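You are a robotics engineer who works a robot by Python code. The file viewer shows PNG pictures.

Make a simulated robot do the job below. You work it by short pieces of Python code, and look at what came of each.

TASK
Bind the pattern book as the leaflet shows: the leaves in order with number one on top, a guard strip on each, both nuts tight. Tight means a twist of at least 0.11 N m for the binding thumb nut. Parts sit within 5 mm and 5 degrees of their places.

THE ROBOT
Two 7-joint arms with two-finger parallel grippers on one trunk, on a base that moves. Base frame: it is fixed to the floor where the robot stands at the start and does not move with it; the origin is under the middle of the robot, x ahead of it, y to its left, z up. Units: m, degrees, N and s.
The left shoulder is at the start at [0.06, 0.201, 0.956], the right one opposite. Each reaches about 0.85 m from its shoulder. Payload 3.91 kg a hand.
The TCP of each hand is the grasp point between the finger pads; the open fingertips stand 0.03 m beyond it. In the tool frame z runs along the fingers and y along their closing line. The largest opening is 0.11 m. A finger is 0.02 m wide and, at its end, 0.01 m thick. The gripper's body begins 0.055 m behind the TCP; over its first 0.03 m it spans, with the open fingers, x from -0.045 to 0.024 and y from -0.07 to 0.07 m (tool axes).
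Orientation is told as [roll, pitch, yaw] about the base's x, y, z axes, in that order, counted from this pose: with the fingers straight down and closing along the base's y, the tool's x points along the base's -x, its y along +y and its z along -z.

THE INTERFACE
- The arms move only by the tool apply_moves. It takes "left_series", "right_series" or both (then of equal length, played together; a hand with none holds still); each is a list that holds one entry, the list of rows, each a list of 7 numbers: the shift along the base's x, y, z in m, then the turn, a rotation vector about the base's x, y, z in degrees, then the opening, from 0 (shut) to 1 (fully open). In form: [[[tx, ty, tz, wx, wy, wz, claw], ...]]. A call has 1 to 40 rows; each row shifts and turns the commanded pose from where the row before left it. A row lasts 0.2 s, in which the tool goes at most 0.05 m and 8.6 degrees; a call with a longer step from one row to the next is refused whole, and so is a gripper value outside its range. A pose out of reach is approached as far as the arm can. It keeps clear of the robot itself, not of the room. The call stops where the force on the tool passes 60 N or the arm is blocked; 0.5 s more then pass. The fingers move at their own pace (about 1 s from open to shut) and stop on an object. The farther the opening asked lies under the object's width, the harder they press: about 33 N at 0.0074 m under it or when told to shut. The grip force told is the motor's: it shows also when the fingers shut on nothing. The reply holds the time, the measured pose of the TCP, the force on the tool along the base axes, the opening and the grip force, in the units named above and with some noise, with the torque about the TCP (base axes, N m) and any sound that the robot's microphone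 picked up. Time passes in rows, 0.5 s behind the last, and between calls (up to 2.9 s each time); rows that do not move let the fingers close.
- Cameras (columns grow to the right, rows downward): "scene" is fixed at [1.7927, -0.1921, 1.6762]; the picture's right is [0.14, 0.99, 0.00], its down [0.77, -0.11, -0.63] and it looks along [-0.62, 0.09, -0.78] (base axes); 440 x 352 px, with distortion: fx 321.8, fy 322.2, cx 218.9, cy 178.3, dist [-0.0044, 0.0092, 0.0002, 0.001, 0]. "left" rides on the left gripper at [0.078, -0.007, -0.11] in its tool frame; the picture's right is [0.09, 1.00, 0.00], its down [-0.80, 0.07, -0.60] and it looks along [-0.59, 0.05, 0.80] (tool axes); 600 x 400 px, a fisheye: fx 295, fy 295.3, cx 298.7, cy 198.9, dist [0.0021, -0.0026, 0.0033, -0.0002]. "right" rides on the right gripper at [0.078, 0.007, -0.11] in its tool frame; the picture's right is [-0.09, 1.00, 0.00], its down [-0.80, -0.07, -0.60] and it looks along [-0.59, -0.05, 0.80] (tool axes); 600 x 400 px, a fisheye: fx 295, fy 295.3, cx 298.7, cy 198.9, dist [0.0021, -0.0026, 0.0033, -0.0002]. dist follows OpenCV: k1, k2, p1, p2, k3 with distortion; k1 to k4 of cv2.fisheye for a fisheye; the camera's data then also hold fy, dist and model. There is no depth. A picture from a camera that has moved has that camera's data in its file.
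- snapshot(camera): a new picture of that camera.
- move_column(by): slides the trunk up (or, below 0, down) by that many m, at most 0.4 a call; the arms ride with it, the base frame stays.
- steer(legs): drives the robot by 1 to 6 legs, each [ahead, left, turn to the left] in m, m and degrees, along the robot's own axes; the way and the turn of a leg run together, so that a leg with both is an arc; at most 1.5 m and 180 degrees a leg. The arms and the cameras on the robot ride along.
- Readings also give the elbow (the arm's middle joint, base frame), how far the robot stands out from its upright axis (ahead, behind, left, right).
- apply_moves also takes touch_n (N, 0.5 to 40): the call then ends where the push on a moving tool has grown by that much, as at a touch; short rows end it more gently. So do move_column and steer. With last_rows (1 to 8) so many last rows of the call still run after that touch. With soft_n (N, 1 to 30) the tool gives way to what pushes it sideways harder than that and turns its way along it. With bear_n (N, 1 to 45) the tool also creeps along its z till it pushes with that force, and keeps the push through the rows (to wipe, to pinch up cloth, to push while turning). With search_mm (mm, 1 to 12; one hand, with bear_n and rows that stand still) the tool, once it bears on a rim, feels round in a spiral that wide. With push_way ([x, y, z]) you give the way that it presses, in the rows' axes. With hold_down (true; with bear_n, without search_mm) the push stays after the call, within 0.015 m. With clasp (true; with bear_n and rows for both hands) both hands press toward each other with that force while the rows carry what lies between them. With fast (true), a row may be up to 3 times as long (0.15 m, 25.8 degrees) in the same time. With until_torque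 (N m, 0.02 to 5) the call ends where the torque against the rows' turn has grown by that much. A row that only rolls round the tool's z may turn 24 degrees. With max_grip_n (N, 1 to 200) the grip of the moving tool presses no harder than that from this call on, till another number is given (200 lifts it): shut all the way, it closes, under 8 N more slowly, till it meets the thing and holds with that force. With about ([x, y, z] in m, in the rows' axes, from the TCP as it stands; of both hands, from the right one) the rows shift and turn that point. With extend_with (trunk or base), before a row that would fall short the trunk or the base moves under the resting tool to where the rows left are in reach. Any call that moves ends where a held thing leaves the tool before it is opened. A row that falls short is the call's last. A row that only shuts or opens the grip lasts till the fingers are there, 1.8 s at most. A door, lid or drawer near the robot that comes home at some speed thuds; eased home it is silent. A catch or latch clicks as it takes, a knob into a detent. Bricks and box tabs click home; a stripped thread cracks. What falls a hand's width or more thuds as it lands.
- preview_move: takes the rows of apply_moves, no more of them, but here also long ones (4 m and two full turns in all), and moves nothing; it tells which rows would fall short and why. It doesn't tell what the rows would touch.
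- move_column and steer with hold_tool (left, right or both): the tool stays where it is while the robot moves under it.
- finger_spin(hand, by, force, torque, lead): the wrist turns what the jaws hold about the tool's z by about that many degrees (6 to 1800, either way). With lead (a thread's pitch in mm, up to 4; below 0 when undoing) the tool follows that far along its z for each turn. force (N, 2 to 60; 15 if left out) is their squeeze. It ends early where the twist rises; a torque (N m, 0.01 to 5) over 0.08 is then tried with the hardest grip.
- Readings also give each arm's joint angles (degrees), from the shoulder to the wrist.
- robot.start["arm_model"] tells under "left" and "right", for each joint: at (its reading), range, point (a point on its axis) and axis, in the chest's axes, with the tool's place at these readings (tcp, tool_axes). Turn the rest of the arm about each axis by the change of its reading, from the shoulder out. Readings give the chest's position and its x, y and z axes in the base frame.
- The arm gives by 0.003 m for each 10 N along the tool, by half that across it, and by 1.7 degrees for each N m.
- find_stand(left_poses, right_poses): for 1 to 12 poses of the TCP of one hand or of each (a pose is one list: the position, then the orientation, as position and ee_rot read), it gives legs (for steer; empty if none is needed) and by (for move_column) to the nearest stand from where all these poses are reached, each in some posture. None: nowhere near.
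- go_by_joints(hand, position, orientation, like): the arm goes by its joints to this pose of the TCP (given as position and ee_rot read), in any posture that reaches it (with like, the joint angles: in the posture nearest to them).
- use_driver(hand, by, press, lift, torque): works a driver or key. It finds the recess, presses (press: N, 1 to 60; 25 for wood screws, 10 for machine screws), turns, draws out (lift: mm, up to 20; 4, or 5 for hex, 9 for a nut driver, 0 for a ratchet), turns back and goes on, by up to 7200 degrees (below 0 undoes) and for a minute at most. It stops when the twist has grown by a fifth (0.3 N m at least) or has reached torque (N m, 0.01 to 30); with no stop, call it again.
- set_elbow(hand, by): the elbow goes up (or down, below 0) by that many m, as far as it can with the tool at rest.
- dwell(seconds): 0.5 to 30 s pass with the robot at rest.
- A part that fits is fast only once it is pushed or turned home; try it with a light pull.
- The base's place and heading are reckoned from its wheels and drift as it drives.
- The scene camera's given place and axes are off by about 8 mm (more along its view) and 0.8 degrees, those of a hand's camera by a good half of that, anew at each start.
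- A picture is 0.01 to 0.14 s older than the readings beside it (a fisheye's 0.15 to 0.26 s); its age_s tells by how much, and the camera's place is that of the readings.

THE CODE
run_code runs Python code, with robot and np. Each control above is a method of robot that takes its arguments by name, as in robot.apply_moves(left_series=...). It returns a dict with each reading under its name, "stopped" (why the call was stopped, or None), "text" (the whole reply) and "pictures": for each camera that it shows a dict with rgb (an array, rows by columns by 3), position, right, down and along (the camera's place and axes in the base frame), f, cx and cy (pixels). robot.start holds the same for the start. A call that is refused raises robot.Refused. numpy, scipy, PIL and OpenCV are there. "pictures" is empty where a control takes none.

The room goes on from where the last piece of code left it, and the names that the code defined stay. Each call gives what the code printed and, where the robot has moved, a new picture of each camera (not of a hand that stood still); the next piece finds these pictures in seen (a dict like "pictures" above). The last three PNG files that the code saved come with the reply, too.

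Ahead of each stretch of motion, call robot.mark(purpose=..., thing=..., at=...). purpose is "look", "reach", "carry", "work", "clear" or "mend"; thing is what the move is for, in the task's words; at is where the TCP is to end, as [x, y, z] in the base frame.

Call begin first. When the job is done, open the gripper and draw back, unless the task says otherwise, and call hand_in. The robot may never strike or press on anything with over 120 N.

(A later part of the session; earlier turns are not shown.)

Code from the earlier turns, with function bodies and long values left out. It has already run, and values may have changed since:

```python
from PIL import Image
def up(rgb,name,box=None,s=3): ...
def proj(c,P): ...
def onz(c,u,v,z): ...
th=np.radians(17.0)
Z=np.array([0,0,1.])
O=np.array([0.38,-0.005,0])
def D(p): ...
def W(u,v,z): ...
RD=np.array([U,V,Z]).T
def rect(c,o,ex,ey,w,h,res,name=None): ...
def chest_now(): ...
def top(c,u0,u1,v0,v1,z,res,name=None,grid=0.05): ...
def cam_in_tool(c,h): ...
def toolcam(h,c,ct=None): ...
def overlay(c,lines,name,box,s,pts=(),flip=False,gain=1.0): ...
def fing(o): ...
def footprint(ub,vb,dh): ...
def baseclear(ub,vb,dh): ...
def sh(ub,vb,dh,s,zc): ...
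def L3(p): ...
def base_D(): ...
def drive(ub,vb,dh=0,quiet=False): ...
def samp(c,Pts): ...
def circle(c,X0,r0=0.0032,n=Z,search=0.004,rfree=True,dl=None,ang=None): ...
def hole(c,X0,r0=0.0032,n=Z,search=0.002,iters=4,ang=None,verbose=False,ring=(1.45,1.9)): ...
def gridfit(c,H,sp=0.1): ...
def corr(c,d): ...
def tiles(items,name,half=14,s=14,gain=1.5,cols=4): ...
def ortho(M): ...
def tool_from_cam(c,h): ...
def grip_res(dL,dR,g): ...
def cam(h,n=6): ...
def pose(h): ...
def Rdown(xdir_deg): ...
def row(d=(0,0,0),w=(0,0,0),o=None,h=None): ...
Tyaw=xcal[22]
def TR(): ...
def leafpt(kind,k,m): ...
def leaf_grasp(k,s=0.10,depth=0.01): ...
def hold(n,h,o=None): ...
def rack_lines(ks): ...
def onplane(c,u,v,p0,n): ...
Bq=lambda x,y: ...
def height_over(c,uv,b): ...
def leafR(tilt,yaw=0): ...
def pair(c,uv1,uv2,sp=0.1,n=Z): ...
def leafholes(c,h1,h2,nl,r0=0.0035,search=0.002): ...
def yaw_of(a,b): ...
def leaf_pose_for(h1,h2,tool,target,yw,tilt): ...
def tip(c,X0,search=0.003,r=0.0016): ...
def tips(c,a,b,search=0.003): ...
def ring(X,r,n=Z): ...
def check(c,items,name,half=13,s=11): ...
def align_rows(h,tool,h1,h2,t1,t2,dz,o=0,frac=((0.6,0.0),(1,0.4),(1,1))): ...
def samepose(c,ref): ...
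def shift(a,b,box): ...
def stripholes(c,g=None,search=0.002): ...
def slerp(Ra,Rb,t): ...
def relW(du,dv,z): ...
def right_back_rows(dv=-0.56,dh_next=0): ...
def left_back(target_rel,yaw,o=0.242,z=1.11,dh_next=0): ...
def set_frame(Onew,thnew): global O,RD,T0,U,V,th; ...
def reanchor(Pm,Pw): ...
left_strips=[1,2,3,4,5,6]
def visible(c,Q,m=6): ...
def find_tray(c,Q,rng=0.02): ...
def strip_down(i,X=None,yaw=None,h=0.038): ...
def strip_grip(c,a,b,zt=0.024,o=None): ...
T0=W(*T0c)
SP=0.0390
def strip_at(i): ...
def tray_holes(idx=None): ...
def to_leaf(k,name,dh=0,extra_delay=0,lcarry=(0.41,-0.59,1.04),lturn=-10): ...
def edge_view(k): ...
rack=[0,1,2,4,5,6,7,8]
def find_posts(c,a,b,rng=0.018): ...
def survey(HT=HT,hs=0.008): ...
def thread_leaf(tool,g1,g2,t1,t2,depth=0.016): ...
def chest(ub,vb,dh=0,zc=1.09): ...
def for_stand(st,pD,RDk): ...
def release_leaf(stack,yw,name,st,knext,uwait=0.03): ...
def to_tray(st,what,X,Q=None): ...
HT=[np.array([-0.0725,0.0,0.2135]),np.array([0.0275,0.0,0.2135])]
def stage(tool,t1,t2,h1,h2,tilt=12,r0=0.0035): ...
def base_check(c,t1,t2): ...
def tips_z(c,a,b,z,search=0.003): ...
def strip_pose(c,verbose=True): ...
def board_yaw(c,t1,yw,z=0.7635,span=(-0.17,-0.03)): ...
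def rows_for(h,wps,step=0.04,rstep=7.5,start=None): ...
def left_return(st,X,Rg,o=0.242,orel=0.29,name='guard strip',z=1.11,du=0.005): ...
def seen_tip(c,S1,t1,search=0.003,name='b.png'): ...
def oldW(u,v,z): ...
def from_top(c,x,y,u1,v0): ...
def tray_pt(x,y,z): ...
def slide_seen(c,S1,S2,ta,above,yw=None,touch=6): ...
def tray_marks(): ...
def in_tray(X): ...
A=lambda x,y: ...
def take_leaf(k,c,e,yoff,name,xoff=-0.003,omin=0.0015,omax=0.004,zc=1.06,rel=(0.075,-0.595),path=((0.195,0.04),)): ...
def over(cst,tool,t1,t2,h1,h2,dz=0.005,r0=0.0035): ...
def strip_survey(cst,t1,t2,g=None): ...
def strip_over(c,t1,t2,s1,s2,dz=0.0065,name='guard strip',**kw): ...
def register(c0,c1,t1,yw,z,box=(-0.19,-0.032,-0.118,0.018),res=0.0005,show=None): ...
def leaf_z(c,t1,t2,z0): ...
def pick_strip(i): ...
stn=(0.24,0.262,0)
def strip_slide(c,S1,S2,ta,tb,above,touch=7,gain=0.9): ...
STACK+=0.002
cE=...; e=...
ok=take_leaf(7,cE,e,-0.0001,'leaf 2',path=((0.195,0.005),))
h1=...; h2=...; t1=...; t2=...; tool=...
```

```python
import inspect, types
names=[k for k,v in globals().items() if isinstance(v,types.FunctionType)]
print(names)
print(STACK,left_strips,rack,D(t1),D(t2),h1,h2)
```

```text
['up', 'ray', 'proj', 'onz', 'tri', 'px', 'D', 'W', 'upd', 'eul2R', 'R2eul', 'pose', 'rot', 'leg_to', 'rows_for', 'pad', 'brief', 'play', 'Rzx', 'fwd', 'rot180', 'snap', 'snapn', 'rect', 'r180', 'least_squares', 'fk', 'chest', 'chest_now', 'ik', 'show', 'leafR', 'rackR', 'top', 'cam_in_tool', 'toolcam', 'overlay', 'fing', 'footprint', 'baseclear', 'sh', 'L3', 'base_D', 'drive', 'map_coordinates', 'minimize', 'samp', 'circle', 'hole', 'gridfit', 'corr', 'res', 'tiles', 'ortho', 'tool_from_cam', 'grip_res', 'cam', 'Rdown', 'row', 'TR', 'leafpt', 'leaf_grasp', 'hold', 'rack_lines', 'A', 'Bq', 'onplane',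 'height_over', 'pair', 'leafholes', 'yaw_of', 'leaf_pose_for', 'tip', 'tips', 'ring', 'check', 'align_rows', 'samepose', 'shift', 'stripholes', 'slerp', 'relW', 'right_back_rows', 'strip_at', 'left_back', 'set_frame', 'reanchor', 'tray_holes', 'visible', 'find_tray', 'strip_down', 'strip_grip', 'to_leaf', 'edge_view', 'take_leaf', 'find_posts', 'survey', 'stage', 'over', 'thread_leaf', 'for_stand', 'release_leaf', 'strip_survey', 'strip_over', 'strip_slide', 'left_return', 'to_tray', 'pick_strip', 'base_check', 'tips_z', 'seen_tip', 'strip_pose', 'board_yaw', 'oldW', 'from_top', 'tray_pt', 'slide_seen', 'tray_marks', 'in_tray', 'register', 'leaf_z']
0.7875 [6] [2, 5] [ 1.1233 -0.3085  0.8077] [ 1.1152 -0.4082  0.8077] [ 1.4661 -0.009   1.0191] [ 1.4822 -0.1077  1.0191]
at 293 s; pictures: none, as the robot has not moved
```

```python
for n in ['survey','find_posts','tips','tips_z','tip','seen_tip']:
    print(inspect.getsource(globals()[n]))
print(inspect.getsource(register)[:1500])
robot.mark(purpose='carry',thing='leaf 2',at=L3(W(0.915,-0.367,0.84)))
cst,tool,t1,t2,h1,h2=stage(tool,t1,t2,h1,h2,tilt=11)
```

```text
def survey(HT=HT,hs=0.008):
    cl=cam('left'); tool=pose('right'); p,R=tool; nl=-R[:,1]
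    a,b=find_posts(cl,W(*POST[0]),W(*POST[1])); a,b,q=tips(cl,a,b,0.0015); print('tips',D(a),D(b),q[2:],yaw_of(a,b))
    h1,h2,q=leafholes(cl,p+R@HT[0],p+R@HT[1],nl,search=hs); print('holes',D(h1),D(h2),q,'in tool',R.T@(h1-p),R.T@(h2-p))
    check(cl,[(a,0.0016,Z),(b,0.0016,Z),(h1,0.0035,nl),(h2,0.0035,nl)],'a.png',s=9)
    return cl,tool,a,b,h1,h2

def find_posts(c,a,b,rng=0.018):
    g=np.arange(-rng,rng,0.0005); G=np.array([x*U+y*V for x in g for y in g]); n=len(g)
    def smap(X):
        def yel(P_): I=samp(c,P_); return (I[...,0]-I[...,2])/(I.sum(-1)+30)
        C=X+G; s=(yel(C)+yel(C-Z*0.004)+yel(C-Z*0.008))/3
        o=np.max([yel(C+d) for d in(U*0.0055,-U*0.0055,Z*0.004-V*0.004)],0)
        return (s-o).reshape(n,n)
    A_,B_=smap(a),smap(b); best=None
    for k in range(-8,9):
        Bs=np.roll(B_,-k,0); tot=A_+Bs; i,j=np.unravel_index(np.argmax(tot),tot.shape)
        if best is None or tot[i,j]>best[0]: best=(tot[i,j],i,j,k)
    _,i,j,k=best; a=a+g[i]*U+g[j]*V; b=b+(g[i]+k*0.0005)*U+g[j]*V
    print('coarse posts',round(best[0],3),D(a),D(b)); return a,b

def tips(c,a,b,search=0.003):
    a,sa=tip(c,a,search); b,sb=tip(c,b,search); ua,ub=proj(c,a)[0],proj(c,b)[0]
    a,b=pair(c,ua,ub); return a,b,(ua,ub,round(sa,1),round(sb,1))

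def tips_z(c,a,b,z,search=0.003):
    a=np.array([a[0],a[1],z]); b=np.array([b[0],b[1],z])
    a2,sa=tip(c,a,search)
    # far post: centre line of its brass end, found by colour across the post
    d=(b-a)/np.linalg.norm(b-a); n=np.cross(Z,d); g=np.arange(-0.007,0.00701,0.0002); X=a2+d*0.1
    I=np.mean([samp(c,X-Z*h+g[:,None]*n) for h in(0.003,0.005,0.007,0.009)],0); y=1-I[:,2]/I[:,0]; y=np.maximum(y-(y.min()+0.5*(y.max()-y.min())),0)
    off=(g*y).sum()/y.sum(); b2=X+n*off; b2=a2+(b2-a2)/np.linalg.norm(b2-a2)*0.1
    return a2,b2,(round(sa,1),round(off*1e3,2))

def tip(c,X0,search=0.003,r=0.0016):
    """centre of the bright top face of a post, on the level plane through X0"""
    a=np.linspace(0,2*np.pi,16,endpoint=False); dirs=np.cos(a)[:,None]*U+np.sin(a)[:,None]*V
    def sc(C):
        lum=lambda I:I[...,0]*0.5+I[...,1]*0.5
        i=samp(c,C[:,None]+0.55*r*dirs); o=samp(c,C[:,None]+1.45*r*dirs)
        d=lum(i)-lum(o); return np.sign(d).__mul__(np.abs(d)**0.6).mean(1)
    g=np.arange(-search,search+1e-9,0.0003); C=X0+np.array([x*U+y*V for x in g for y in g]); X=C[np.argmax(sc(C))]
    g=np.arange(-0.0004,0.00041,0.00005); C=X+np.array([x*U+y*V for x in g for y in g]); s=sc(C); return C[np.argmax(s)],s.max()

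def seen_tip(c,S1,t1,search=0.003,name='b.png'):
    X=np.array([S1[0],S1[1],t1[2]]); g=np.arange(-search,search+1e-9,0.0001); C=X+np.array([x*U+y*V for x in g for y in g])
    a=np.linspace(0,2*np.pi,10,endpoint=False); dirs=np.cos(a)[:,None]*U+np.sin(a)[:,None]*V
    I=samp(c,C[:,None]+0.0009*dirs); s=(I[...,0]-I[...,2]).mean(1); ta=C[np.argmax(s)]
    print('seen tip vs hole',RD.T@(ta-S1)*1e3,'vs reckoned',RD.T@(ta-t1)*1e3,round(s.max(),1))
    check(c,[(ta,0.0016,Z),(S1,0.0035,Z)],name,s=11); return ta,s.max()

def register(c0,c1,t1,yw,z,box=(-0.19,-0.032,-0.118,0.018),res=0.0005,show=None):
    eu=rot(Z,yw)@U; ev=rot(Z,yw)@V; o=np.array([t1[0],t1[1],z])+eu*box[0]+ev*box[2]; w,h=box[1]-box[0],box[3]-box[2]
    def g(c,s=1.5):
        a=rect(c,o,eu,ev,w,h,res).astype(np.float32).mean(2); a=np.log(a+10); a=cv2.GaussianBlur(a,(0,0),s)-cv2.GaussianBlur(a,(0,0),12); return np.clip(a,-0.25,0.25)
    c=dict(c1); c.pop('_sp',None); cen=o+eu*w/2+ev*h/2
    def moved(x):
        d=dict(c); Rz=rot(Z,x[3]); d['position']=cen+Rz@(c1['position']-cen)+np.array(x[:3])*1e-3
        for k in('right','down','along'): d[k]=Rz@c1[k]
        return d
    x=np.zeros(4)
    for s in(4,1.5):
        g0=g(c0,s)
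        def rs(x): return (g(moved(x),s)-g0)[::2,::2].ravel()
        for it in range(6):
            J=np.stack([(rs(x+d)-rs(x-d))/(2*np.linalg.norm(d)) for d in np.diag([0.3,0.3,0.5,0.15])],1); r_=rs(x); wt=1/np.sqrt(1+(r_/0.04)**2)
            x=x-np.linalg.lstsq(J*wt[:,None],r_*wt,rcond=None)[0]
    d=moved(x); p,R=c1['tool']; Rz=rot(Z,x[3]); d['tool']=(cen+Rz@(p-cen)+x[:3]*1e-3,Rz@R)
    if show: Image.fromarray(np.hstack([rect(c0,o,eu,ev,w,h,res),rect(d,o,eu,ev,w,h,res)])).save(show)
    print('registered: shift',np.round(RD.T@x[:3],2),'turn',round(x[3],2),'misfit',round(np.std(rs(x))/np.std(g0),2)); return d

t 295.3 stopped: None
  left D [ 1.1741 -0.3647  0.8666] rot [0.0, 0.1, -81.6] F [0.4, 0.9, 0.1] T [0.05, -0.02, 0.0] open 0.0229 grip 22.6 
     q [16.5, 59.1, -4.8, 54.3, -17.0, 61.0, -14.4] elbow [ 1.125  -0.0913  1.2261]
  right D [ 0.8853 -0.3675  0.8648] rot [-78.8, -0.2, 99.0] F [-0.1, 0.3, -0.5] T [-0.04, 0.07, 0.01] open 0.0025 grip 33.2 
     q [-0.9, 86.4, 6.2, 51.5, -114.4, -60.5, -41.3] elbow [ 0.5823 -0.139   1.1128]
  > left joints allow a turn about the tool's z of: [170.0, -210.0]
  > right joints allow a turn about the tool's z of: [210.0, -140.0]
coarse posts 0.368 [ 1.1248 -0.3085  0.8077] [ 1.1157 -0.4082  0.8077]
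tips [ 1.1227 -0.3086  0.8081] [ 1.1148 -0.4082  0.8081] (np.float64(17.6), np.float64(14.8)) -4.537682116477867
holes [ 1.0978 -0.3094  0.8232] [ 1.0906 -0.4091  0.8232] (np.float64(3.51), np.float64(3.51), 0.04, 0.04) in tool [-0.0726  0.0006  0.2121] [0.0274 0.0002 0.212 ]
at 295 s; pictures: scene, right, left, a.png
```

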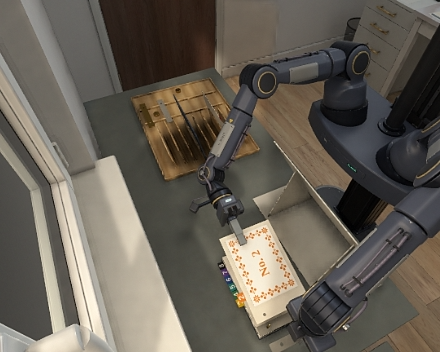

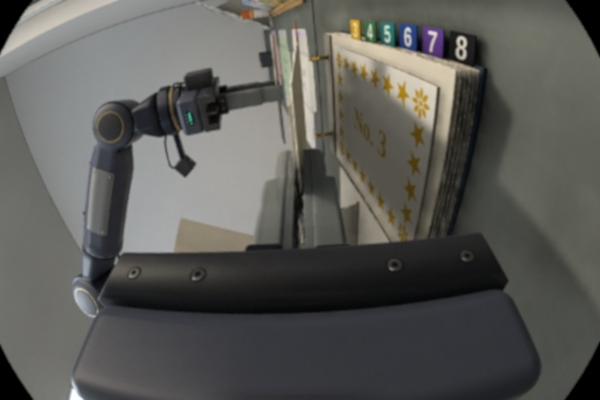

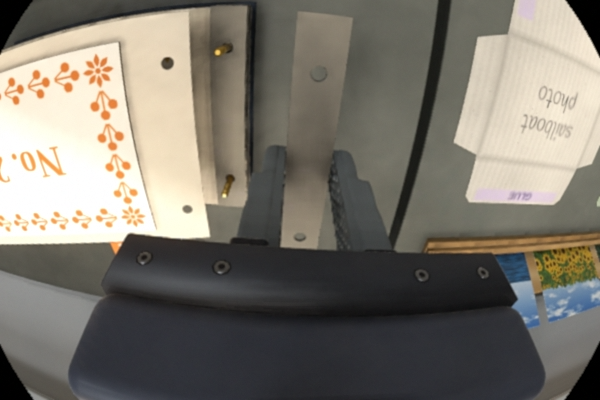

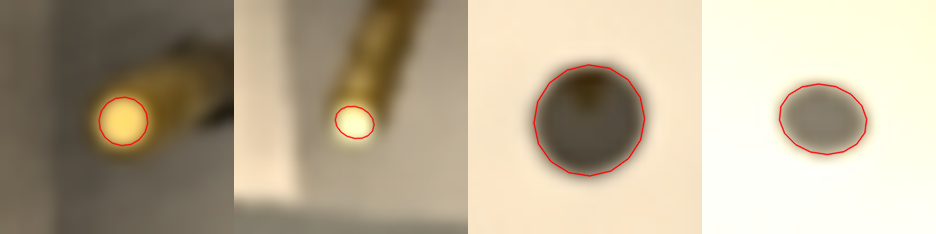

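```python
cl,tool,g1,g2,ta=over(cst,tool,t1,t2,h1,h2)
```

```text
shift [ 24.5389   2.3257 -10.0219] turn -0.41
over (np.float64(3.43), np.float64(3.47), 0.05, 0.05) [1.2514 0.5689 6.021 ] [1.0868 0.5821 6.021 ]
seen tip vs hole [-1.1   -0.5   -6.021] vs reckoned [0.1514 0.0689 0.    ] 57.2
at 296 s; pictures: scene, right, b.png, c.png
```

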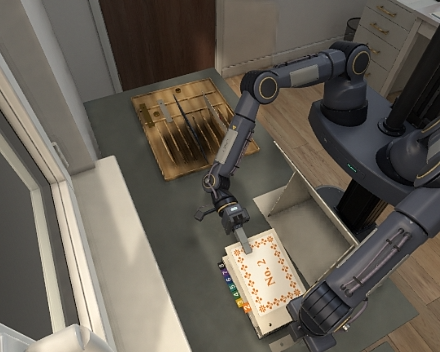

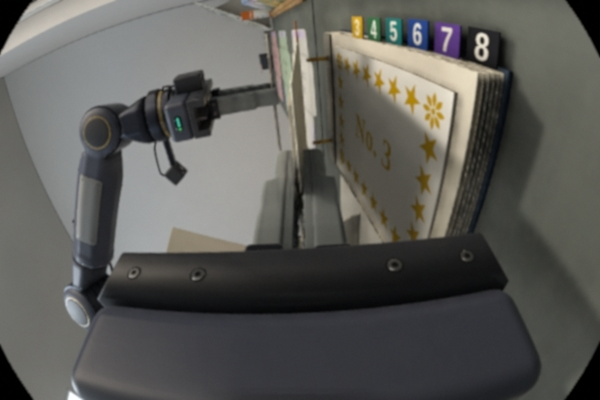

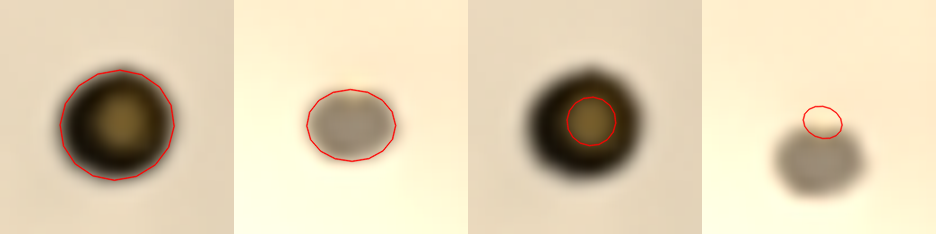

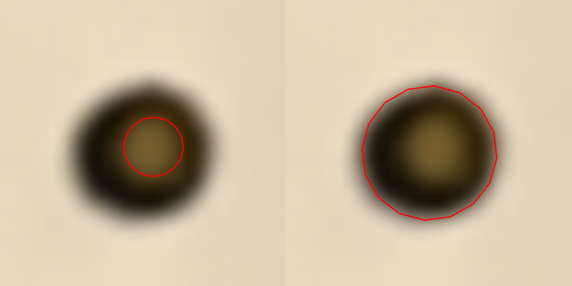

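```python
dd=(ta-t1)*0.7; print(thread_leaf(tool,g1,g2,t1+dd,t2+dd,0.013))
```

```text
shift [ -1.0527  -0.8704 -19.021 ] turn 0.09
t 297.9 stopped: None
  right D [ 0.9099 -0.3629  0.8357] rot [-79.2, -0.2, 98.6] F [-0.8, 0.4, -0.6] T [-0.04, 0.01, -0.02] open 0.0025 grip 33.0 
     q [-1.2, 92.2, 9.0, 47.0, -115.7, -58.2, -42.2] elbow [ 0.5978 -0.1381  1.0831]
  > right joints allow a turn about the tool's z of: [210.0, -140.0]
holes now [ -0.5219   0.456  -12.9297] [ -0.7341   0.4738 -12.5587]
True
at 298 s; pictures: scene, right, a.png
```

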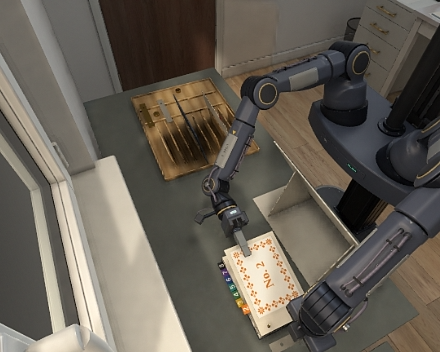

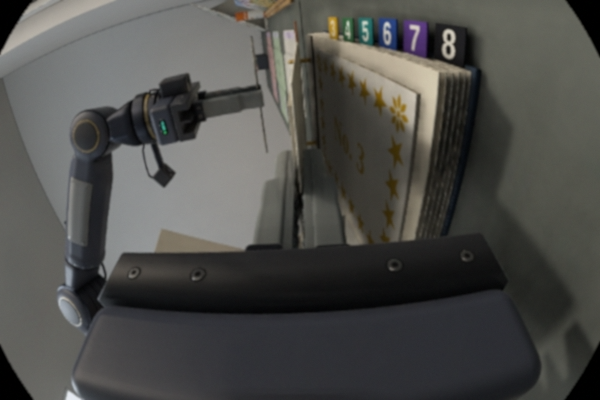

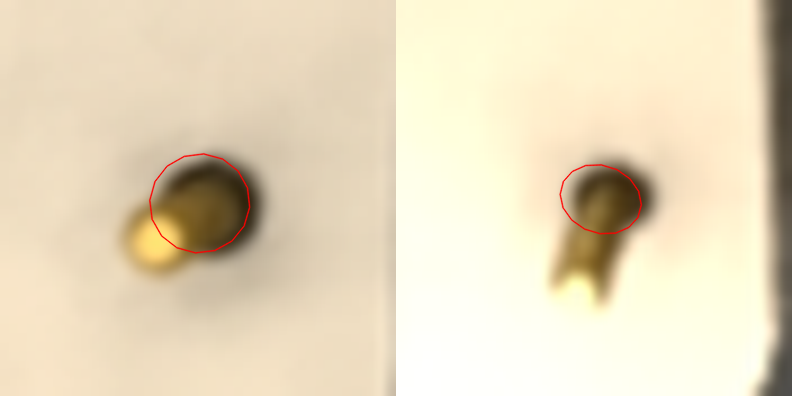

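```python
stn=(0.19,0.29,0)
release_leaf(STACK,yaw_of(t1,t2),'leaf 2',stn,2,uwait=0.03); STACK+=0.0015
cs,t1,t2,s1,s2=strip_survey(cst,t1,t2,[(0.05,0,0.024),(-0.05,0,0.024)])
print(leaf_z(cs,t1,t2,t1[2]-0.809+STACK), (STACK-0.809)*1e3)
```

```text
opening 0.048899355193101436
t 303.1 stopped: None
  right D [ 0.6256 -0.209   1.0414] rot [-89.6, 75.8, 98.2] F [1.1, -0.8, -0.9] T [0.0, 0.02, -0.01] open 0.0162 grip 0.1 
     q [35.4, 43.5, 16.9, 98.0, -125.1, -78.4, -125.5] elbow [0.3767 0.0168 1.2756]
  > right joints allow a turn about the tool's z of: [300.0, -70.0]
tips moved [ 1.05 -0.35  0.  ] [ 0.9254 -0.34    0.    ] (np.float64(11.9), np.float64(-0.12)) yaw -4.609277367114027 before -4.537682116477867 edge -4.297702863216223
strip holes [ 0.0504 -0.      0.0237] [-0.0496 -0.0002  0.0237] (np.float64(3.93), np.float64(3.77), 0.04, 0.03)
(np.float64(0.15326214717194456), np.float64(-20.904992747007746)) -20.000000000000128
at 303 s; pictures: scene, right, b.png, c.png
```

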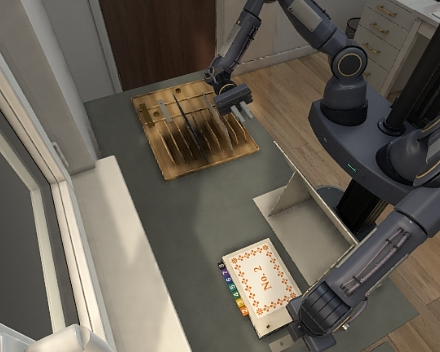

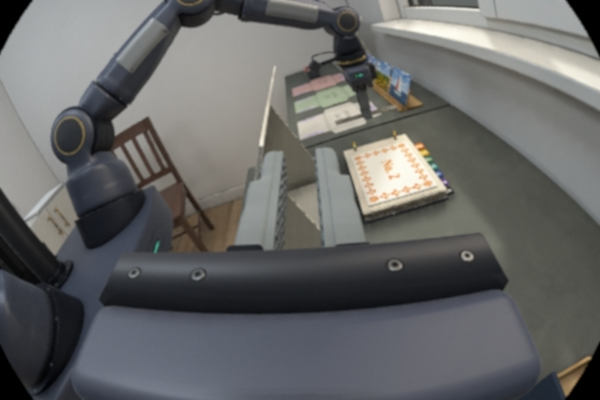

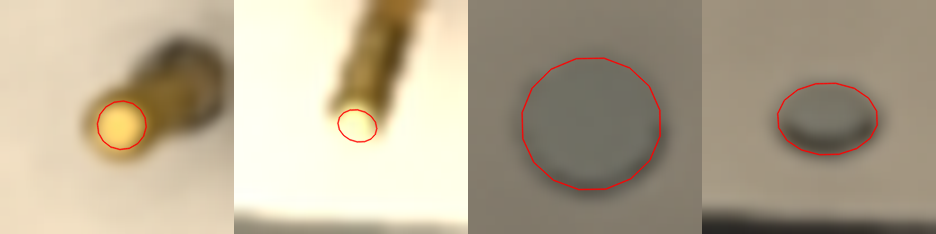

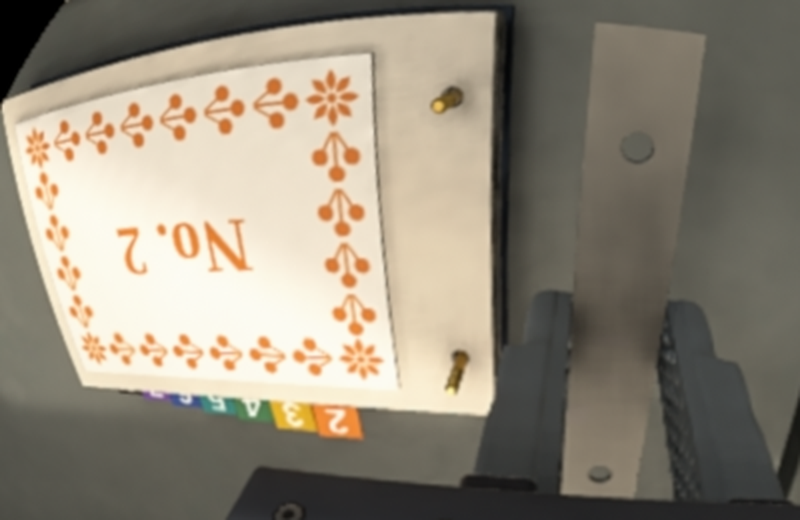

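```python
cs2,S1,S2,ta=strip_over(cs,t1,t2,s1,s2)
```

```text
shift [-53.5748   6.5922 -28.3668] turn 0.18
registered: shift [ 0.46 -1.34  1.21] turn 0.03 misfit 0.46
over [ 0.7042 -0.8173  6.3504] [ 0.3037 -0.7841  6.2284]
seen tip vs hole [-0.5     0.4    -6.3504] vs reckoned [ 0.2042 -0.4173  0.    ] 42.9
at 305 s; pictures: scene, left, a.png, b.png
```

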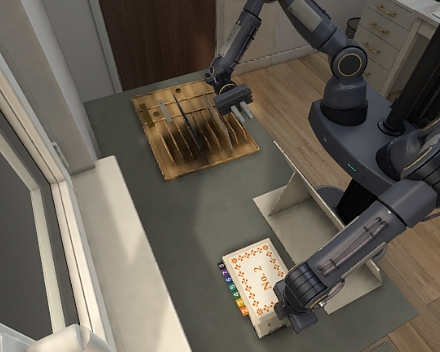

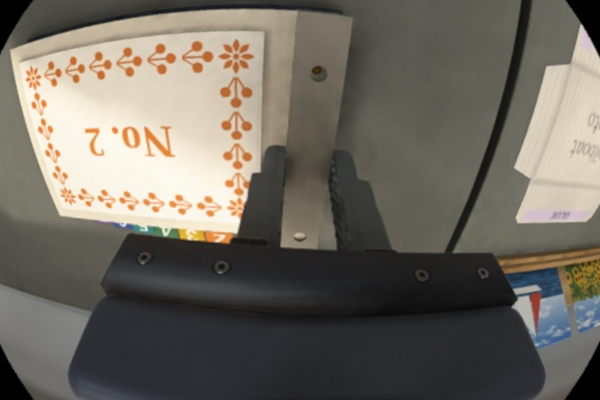

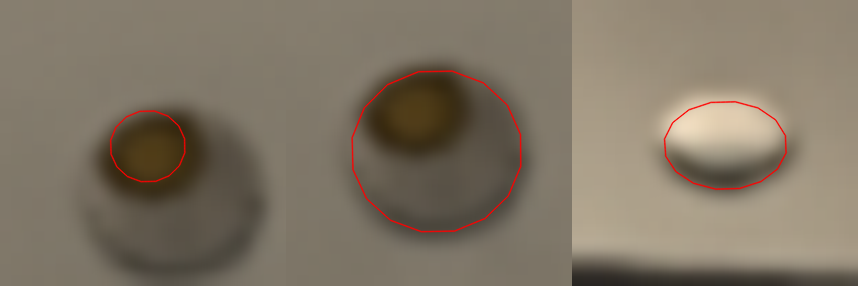

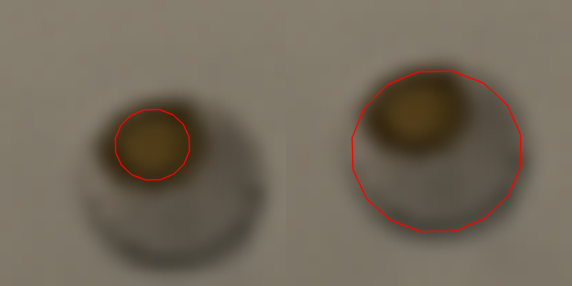

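```python
dd=(ta-t1)*0.5; print(strip_slide(cs2,S1,S2,t1+dd,t2+dd,0.0100))
```

```text
correction [-0.4019  0.592 ] 0.23021056059434475 down -0.016289409656936038
t 306.8 stopped: None
  left D [ 1.1178 -0.359   0.8207] rot [-0.1, 0.1, -81.0] F [-0.3, -0.1, 0.2] T [-0.01, -0.02, 0.0] open 0.0229 grip 22.5 
     q [12.7, 62.6, -5.6, 60.2, -18.0, 53.4, -7.5] elbow [ 1.105  -0.1093  1.2154]
  > left joints allow a turn about the tool's z of: [180.0, -210.0]
True
at 307 s; pictures: scene, left, a.png
```

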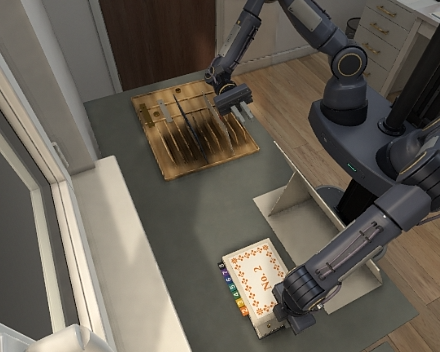

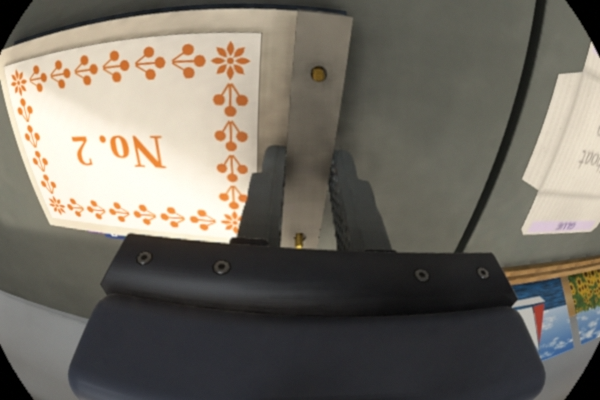

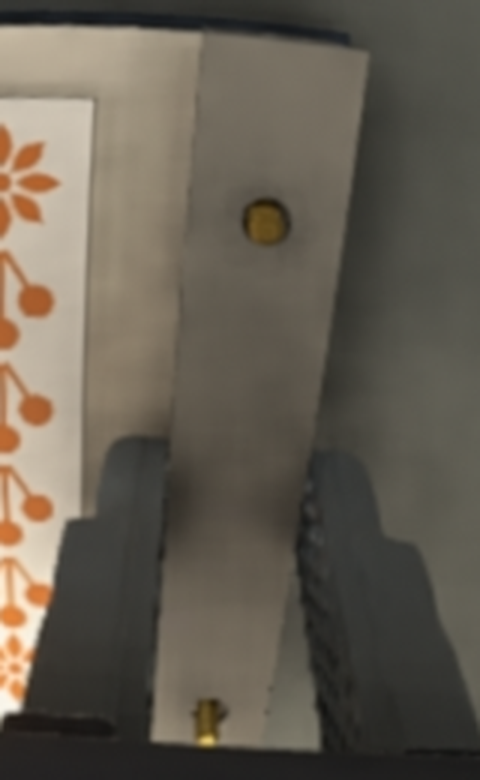

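```python
left_return(stn,strip_at(6),Rdown(180+Tyaw),du=0.012); STACK+=0.002
cT=to_tray(stn,'guard strip',strip_at(6),tray_marks)
```

```text
t 312.0 stopped: None
  left D [ 0.8138 -0.363   1.1103] rot [-0.2, -0.2, 7.8] F [0.5, -0.6, -0.7] T [-0.02, 0.02, 0.0] open 0.0269 grip 0.1 
     q [-28.9, 59.5, -19.3, 35.4, -2.8, 92.7, 103.9] elbow [ 0.9156 -0.0647  1.3013]
  > left joints allow a turn about the tool's z of: [290.0, -70.0]
leg [-0.03  -0.61   1.371] base [ 0.2022  0.303  -1.171 ]
coarse [49.1962 -1.     -0.0085  0.0105]
drift [-8.7 10.8] mm -0.84 deg; residuals [0.5 0.5 0.3 0.8]
[ 0.2015  0.2923 -0.3357]
at 316 s; pictures: scene, right, left, c.png, b.png
```

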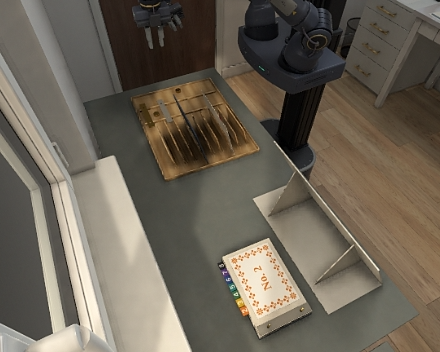

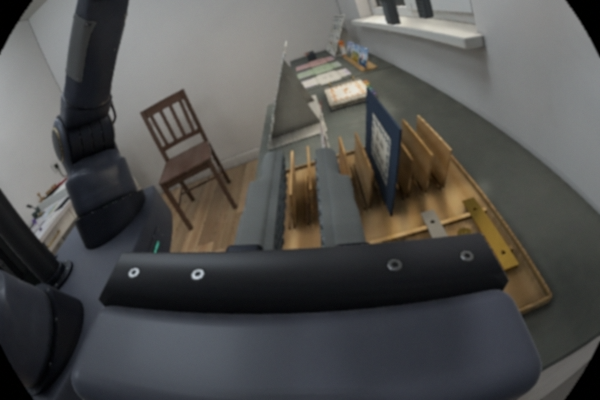

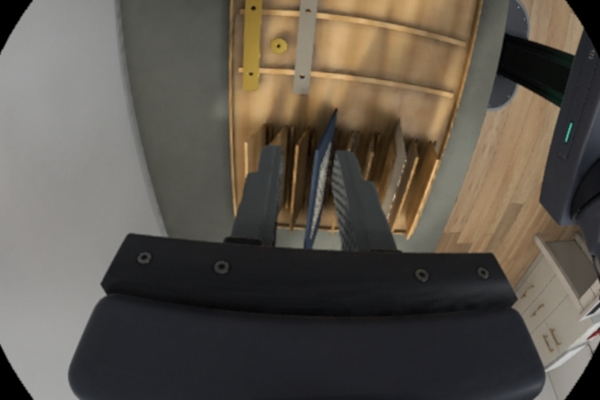

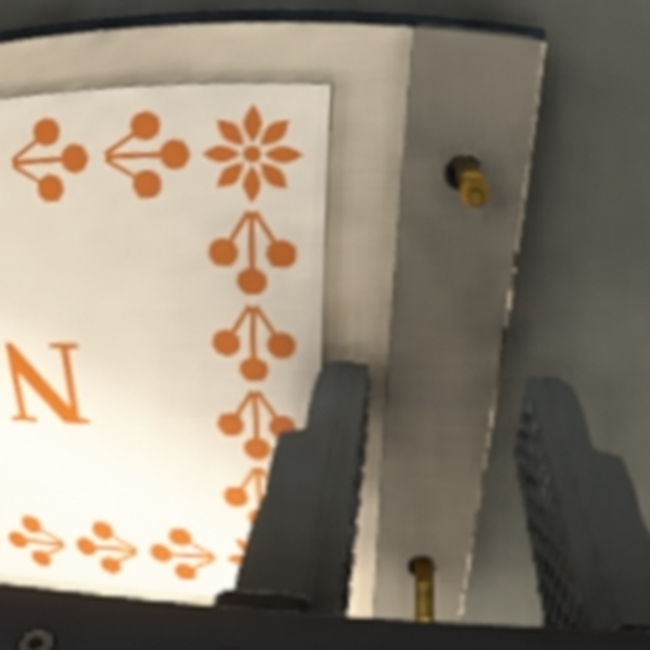

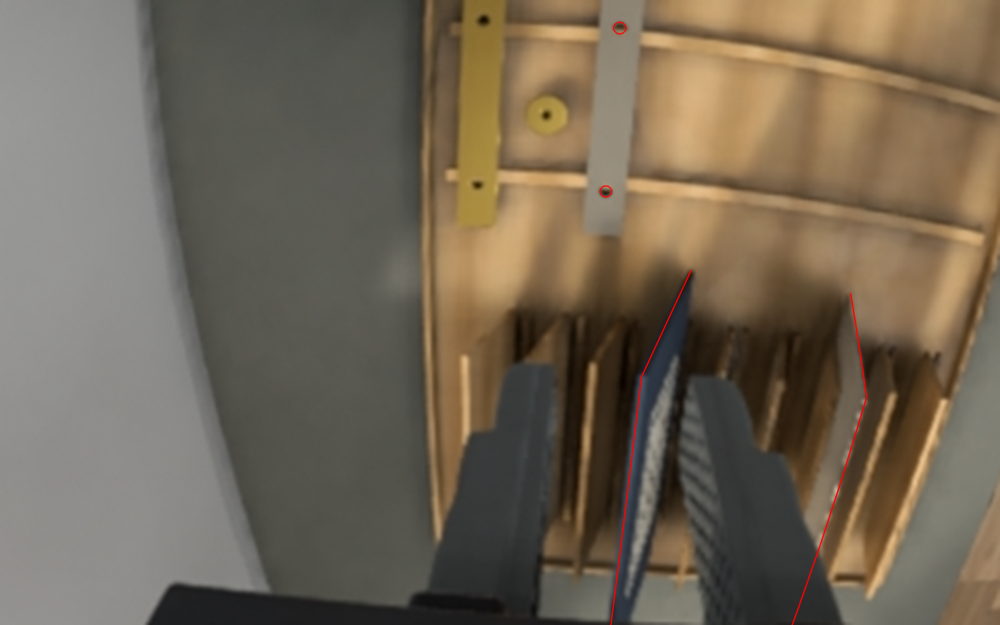

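```python
print(SP, in_tray(strip_at(6)))
c,a,b=strip_down(6,h=0.040); cNear=c
p,R=c['tool']; m=p+R@((a+b)/2); d=m-strip_at(6); print('near-view offset',RD.T@d*1e3)
up(c['rgb'],'b.png',(60,0,420,260),2.7)
```

```text
0.039 [-0.    -0.234  0.   ]
t 318.2 stopped: None
  left D [ 0.2074 -0.3258  0.8164] rot [0.0, 0.1, 8.5] F [-0.2, -0.1, -0.3] T [-0.02, 0.0, 0.0] open 0.0269 grip 0.0 
     q [-23.6, 79.7, -18.5, 50.5, -0.8, 56.8, 106.1] elbow [ 0.2987 -0.0778  1.1946]
  > left joints allow a turn about the tool's z of: [300.0, -80.0]
holes in tool [0.0534 0.0011 0.0406] [-0.0466  0.0003  0.0406] (np.float64(3.69), np.float64(3.31), 0.07, 0.05)
near-view offset [-2.9539 -0.449  -0.5243]
at 318 s; pictures: scene, left, a.png, b.png
```

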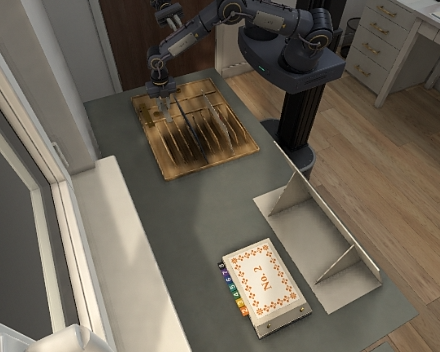

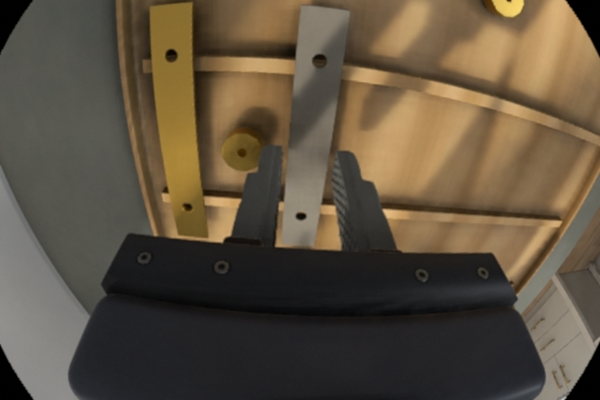

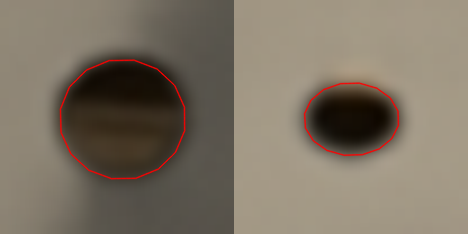

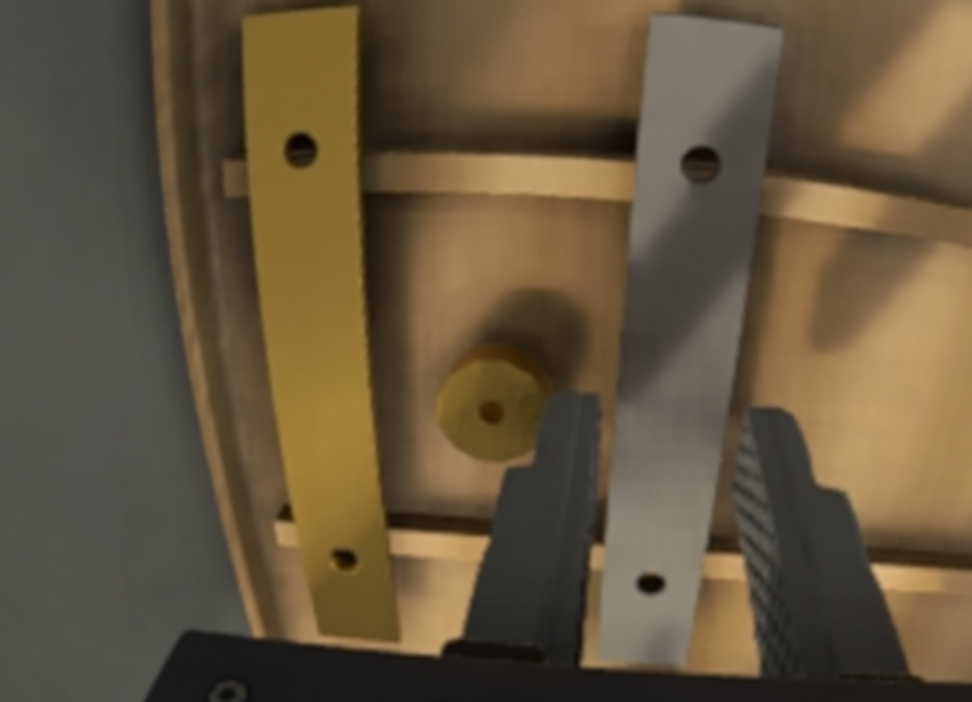

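```python
ok=strip_grip(c,a,b,0.0238)
if ok:
    left_strips.remove(6); set_frame(O+d*[1,1,0]*0.5,th); print(stripholes(cam('left')))
print(ok)
c=cNear
B=[hole(c,onz(c,u,v,T0[2]+0.002),0.0033,Z,0.001) for u,v in((171,55),(187,207))]; print([(in_tray(x[0]),x[1],x[2]) for x in B])
a_,b_=pair(c,proj(c,B[0][0])[0],proj(c,B[1][0])[0]); print(in_tray(a_),in_tray(b_),'strip',in_tray(m))
im=rect(c,tray_pt(-0.09,-0.36,0.002),TR()[:,0],TR()[:,1],0.18,0.16,0.0002); Image.fromarray(np.clip(im*1.3,0,255).astype(np.uint8)).save('a.png')
```

```text
shift [ -3.3718   0.9244 -16.7957] turn -0.4569467442200117
t 320.4 stopped: None
  left D [ 0.2031 -0.3258  0.8007] rot [-0.3, 0.1, 8.0] F [-0.7, 0.0, 0.0] T [0.01, 0.01, 0.0] open 0.0232 grip 22.6 
     q [-23.2, 81.8, -18.4, 49.7, -0.8, 55.4, 106.0] elbow [ 0.2946 -0.0779  1.1843]
  > left joints allow a turn about the tool's z of: [300.0, -80.0]
(array([0.0504, 0.    , 0.0229]), array([-0.0496, -0.0003,  0.0229]), (np.float64(3.63), np.float64(3.35), 0.04, 0.04))
True
[(array([-0.0529, -0.3101,  0.002 ]), np.float64(0.0034673078108567695), 0.04502498600029803), (array([ 0.0456, -0.3112,  0.002 ]), np.float64(0.003194171078846816), 0.12067305732048439)]
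[-0.0525 -0.3112 -0.0003] [ 0.0475 -0.3122 -0.0003] strip [-0.0015 -0.2343 -0.0005]
at 320 s; pictures: scene, left, a.png
```

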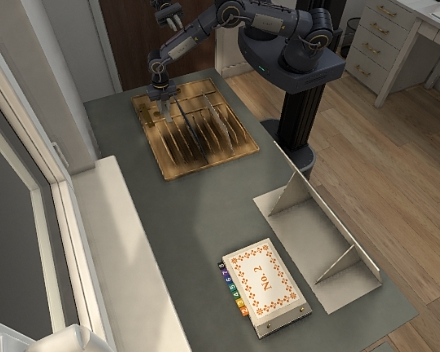

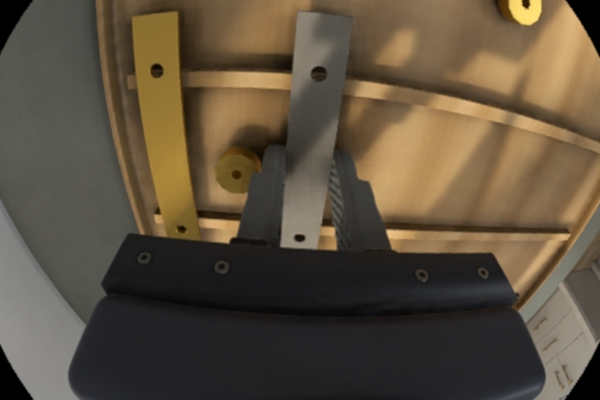

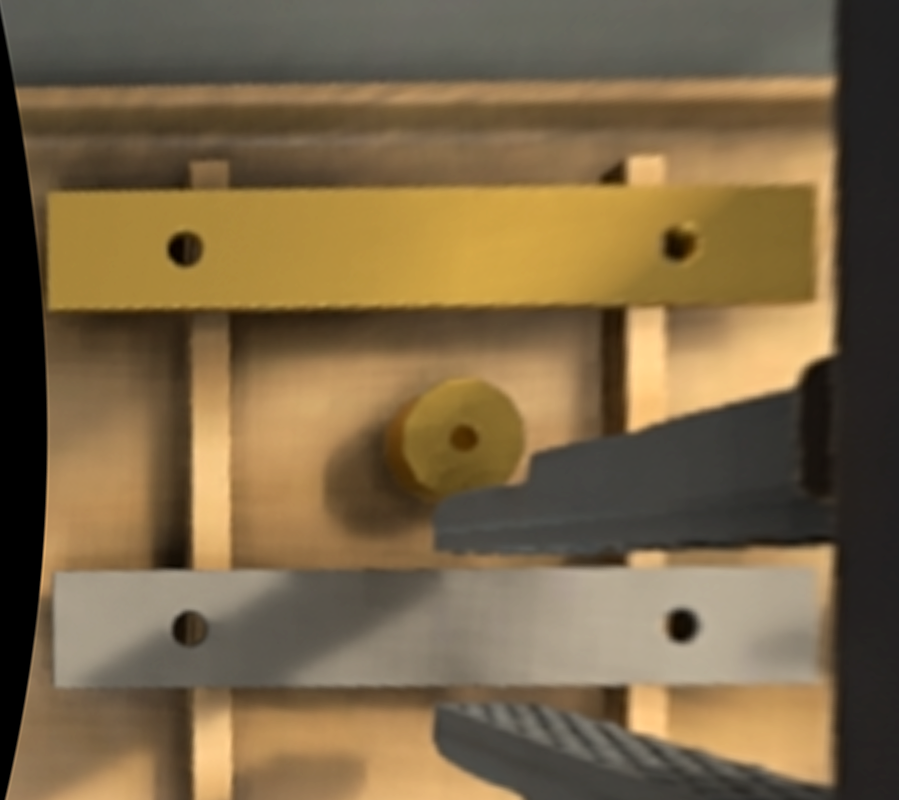

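```python
cE,e=to_leaf(2,'leaf 1',lcarry=(0.41,-0.592,1.045))
```

```text
every row is in reach
t 324.6 stopped: None
  left D [ 0.6088 -0.3015  1.045 ] rot [0.2, 0.1, -80.0] F [-0.3, 0.7, 0.3] T [0.02, 0.01, 0.02] open 0.0232 grip 23.1 
     q [12.0, 43.4, -6.0, 51.3, -15.6, 80.0, -16.0] elbow [ 0.5348 -0.0039  1.3027]
  right D [ 0.2675 -0.184   0.8653] rot [-90.1, 75.7, 98.0] F [-0.1, -0.3, -0.8] T [0.02, 0.03, -0.01] open 0.0162 grip 0.0 
     q [19.6, 80.8, 21.9, 89.9, -112.7, -52.2, -149.4] elbow [-0.1247 -0.08    1.1024]
  > left joints allow a turn about the tool's z of: [170.0, -200.0]
  > right joints allow a turn about the tool's z of: [320.0, -50.0]
leaf edge in tool [ 0.0021 -0.001   0.0497]
at 325 s; pictures: scene, right, left, a.png
```

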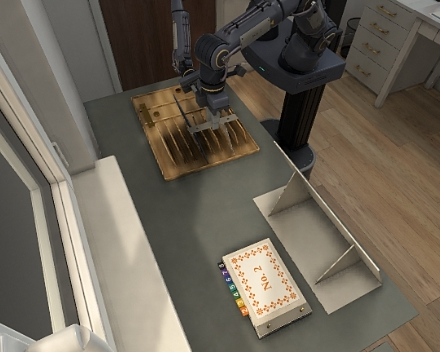

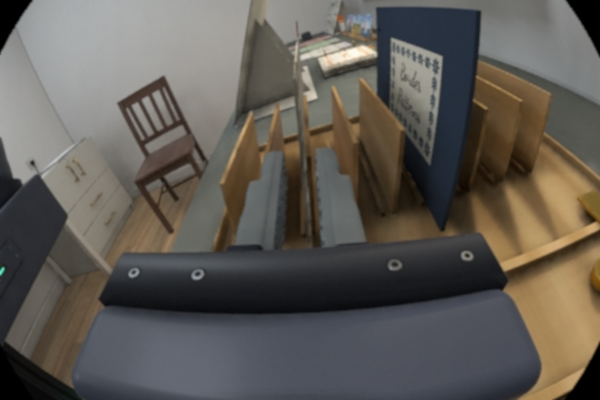

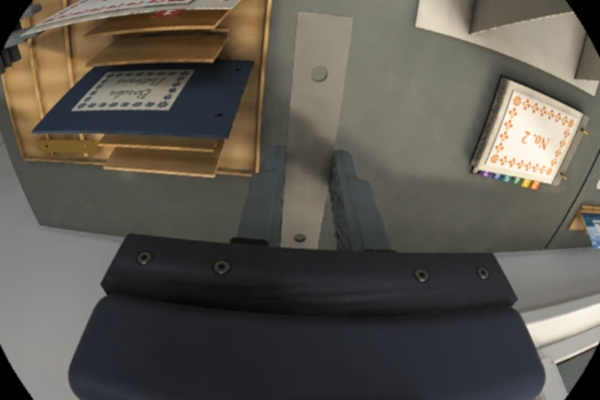

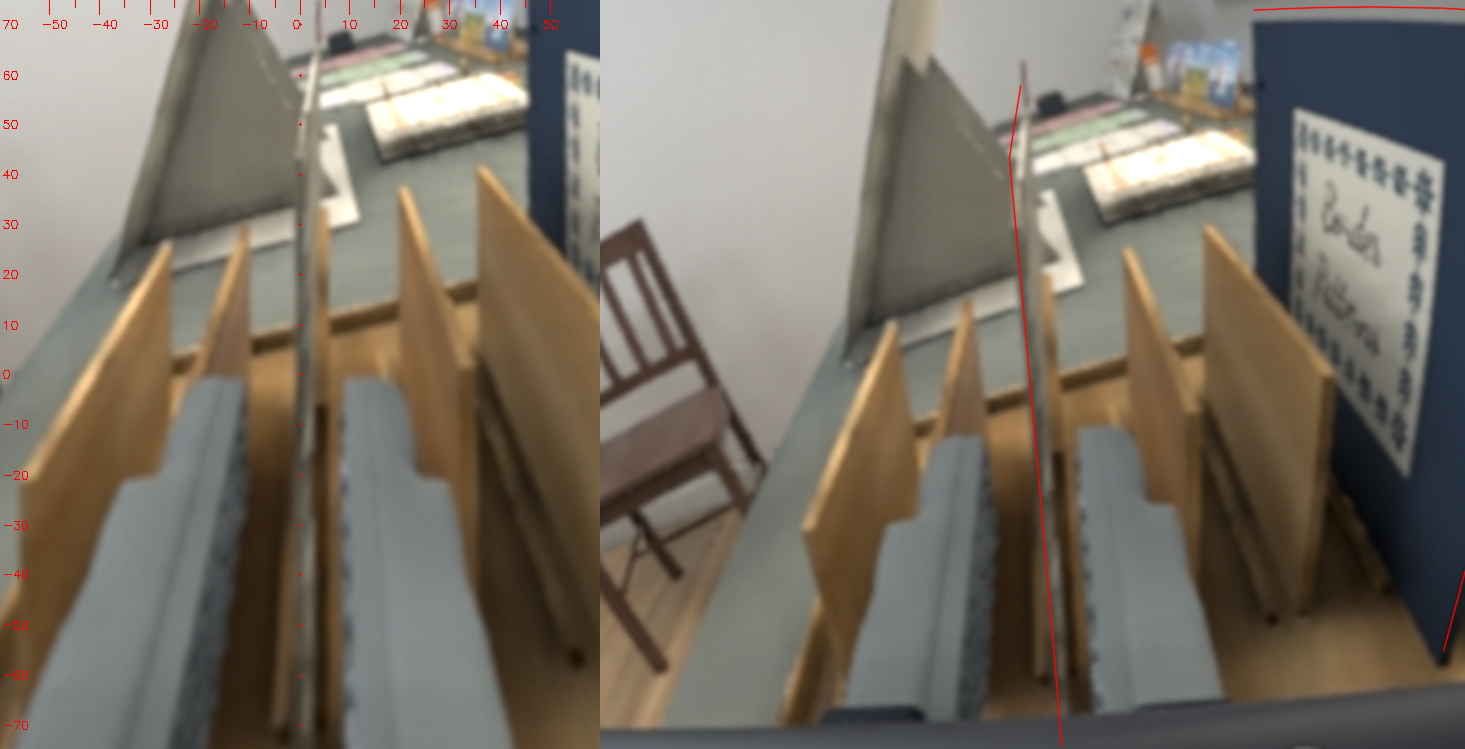

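```python
ok=take_leaf(2,cE,e,0.0,'leaf 1',zc=1.065,path=((0.195,0.055),)); print(ok)
if ok:
    r=drive(0.785,0.25,-2,quiet=True); print(r['stopped'])
    cl,tool,t1,t2,h1,h2=survey(HT)
```

```text
t 326.6 stopped: None
  right D [ 0.3274 -0.1883  0.8658] rot [-89.6, 75.7, 99.0] F [0.2, 0.0, 0.4] T [0.0, 0.02, 0.02] open 0.0028 grip 32.8 
     q [13.5, 85.3, 24.9, 85.8, -109.0, -47.7, -150.0] elbow [-0.0815 -0.0947  1.0903]
  > right joints allow a turn about the tool's z of: [320.0, -50.0]
every row is in reach
t 330.2 stopped: None
  right D [ 0.2731 -0.3028  1.0666] rot [-78.8, 0.3, 100.1] F [-0.4, 0.3, -0.9] T [-0.02, 0.06, 0.03] open 0.0028 grip 32.9 
     q [-3.2, 57.0, 8.3, 71.8, -116.8, -60.0, -30.2] elbow [-0.0464 -0.0497  1.271 ]
  > right joints allow a turn about the tool's z of: [200.0, -160.0]
True
leg [ 0.031  0.583 -1.664] base [ 0.7894  0.2473 -1.8357]
None
coarse posts 0.262 [ 1.127  -0.3115  0.809 ] [ 1.118  -0.4113  0.809 ]
tips [ 1.1251 -0.3122  0.808 ] [ 1.1173 -0.4119  0.808 ] (np.float64(9.6), np.float64(10.0)) -4.429559298977676
holes [ 1.0528 -0.2877  1.0241] [ 1.0448 -0.3874  1.0241] (np.float64(3.57), np.float64(3.34), 0.05, 0.04) in tool [-0.0728  0.0018  0.2123] [0.0272 0.0019 0.2109]
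at 334 s; pictures: scene, right, left, a.png
```

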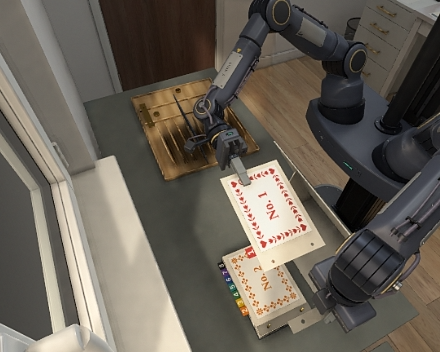

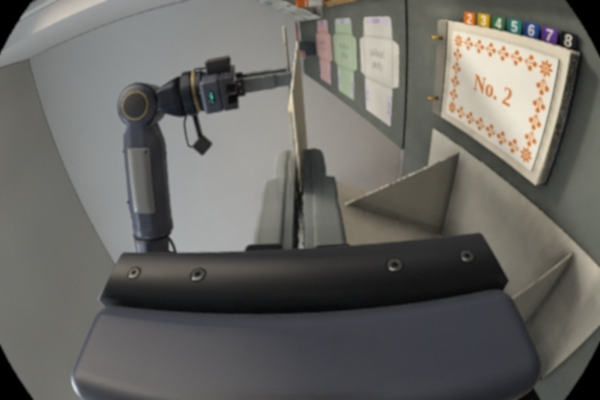

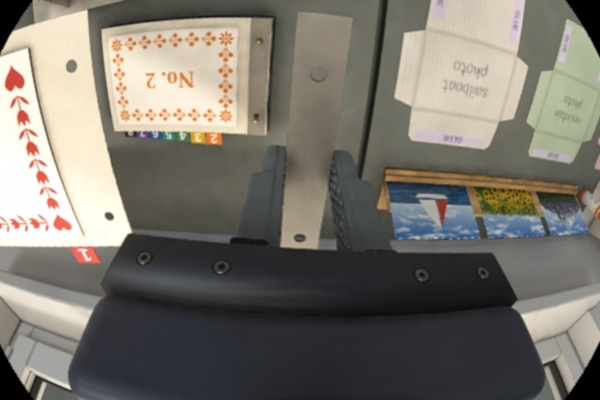

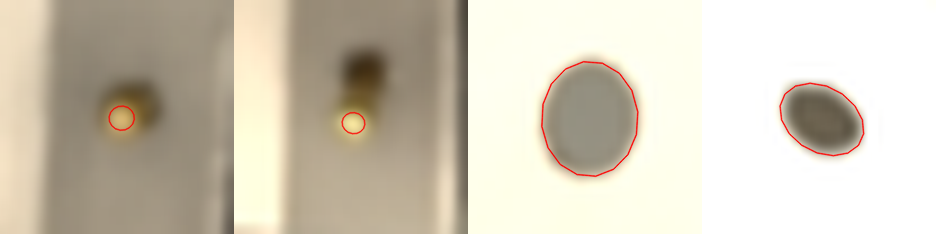

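```python
robot.mark(purpose='carry',thing='leaf 1',at=L3(W(0.915,-0.367,0.84)))
cst,tool,t1,t2,h1,h2=stage(tool,t1,t2,h1,h2,tilt=10.5)
```

```text
t 335.6 stopped: None
  left D [ 1.1746 -0.3683  0.8645] rot [0.0, -0.2, -81.9] F [-0.3, -0.5, 0.5] T [0.02, -0.01, -0.02] open 0.0232 grip 23.2 
     q [17.5, 58.3, -6.3, 55.3, -15.4, 59.8, -15.9] elbow [ 1.1173 -0.0962  1.2297]
  right D [ 0.8904 -0.3707  0.8631] rot [-79.3, 0.0, 98.7] F [0.1, -0.8, 0.0] T [0.02, 0.02, -0.05] open 0.0028 grip 33.4 
     q [-2.2, 88.1, 6.9, 49.7, -114.4, -60.3, -41.2] elbow [ 0.5819 -0.143   1.1045]
  > left joints allow a turn about the tool's z of: [170.0, -210.0]
  > right joints allow a turn about the tool's z of: [210.0, -140.0]
coarse posts 0.376 [ 1.1281 -0.3102  0.808 ] [ 1.1198 -0.4099  0.808 ]
tips [ 1.1261 -0.3112  0.8073] [ 1.1184 -0.4109  0.8073] (np.float64(17.8), np.float64(14.7)) -4.44733076439748
holes [ 1.1037 -0.311   0.8232] [ 1.0967 -0.4107  0.8232] (np.float64(3.51), np.float64(3.47), 0.03, 0.03) in tool [-0.0746  0.0016  0.2128] [0.0254 0.0016 0.2122]
at 336 s; pictures: scene, right, left, a.png
```

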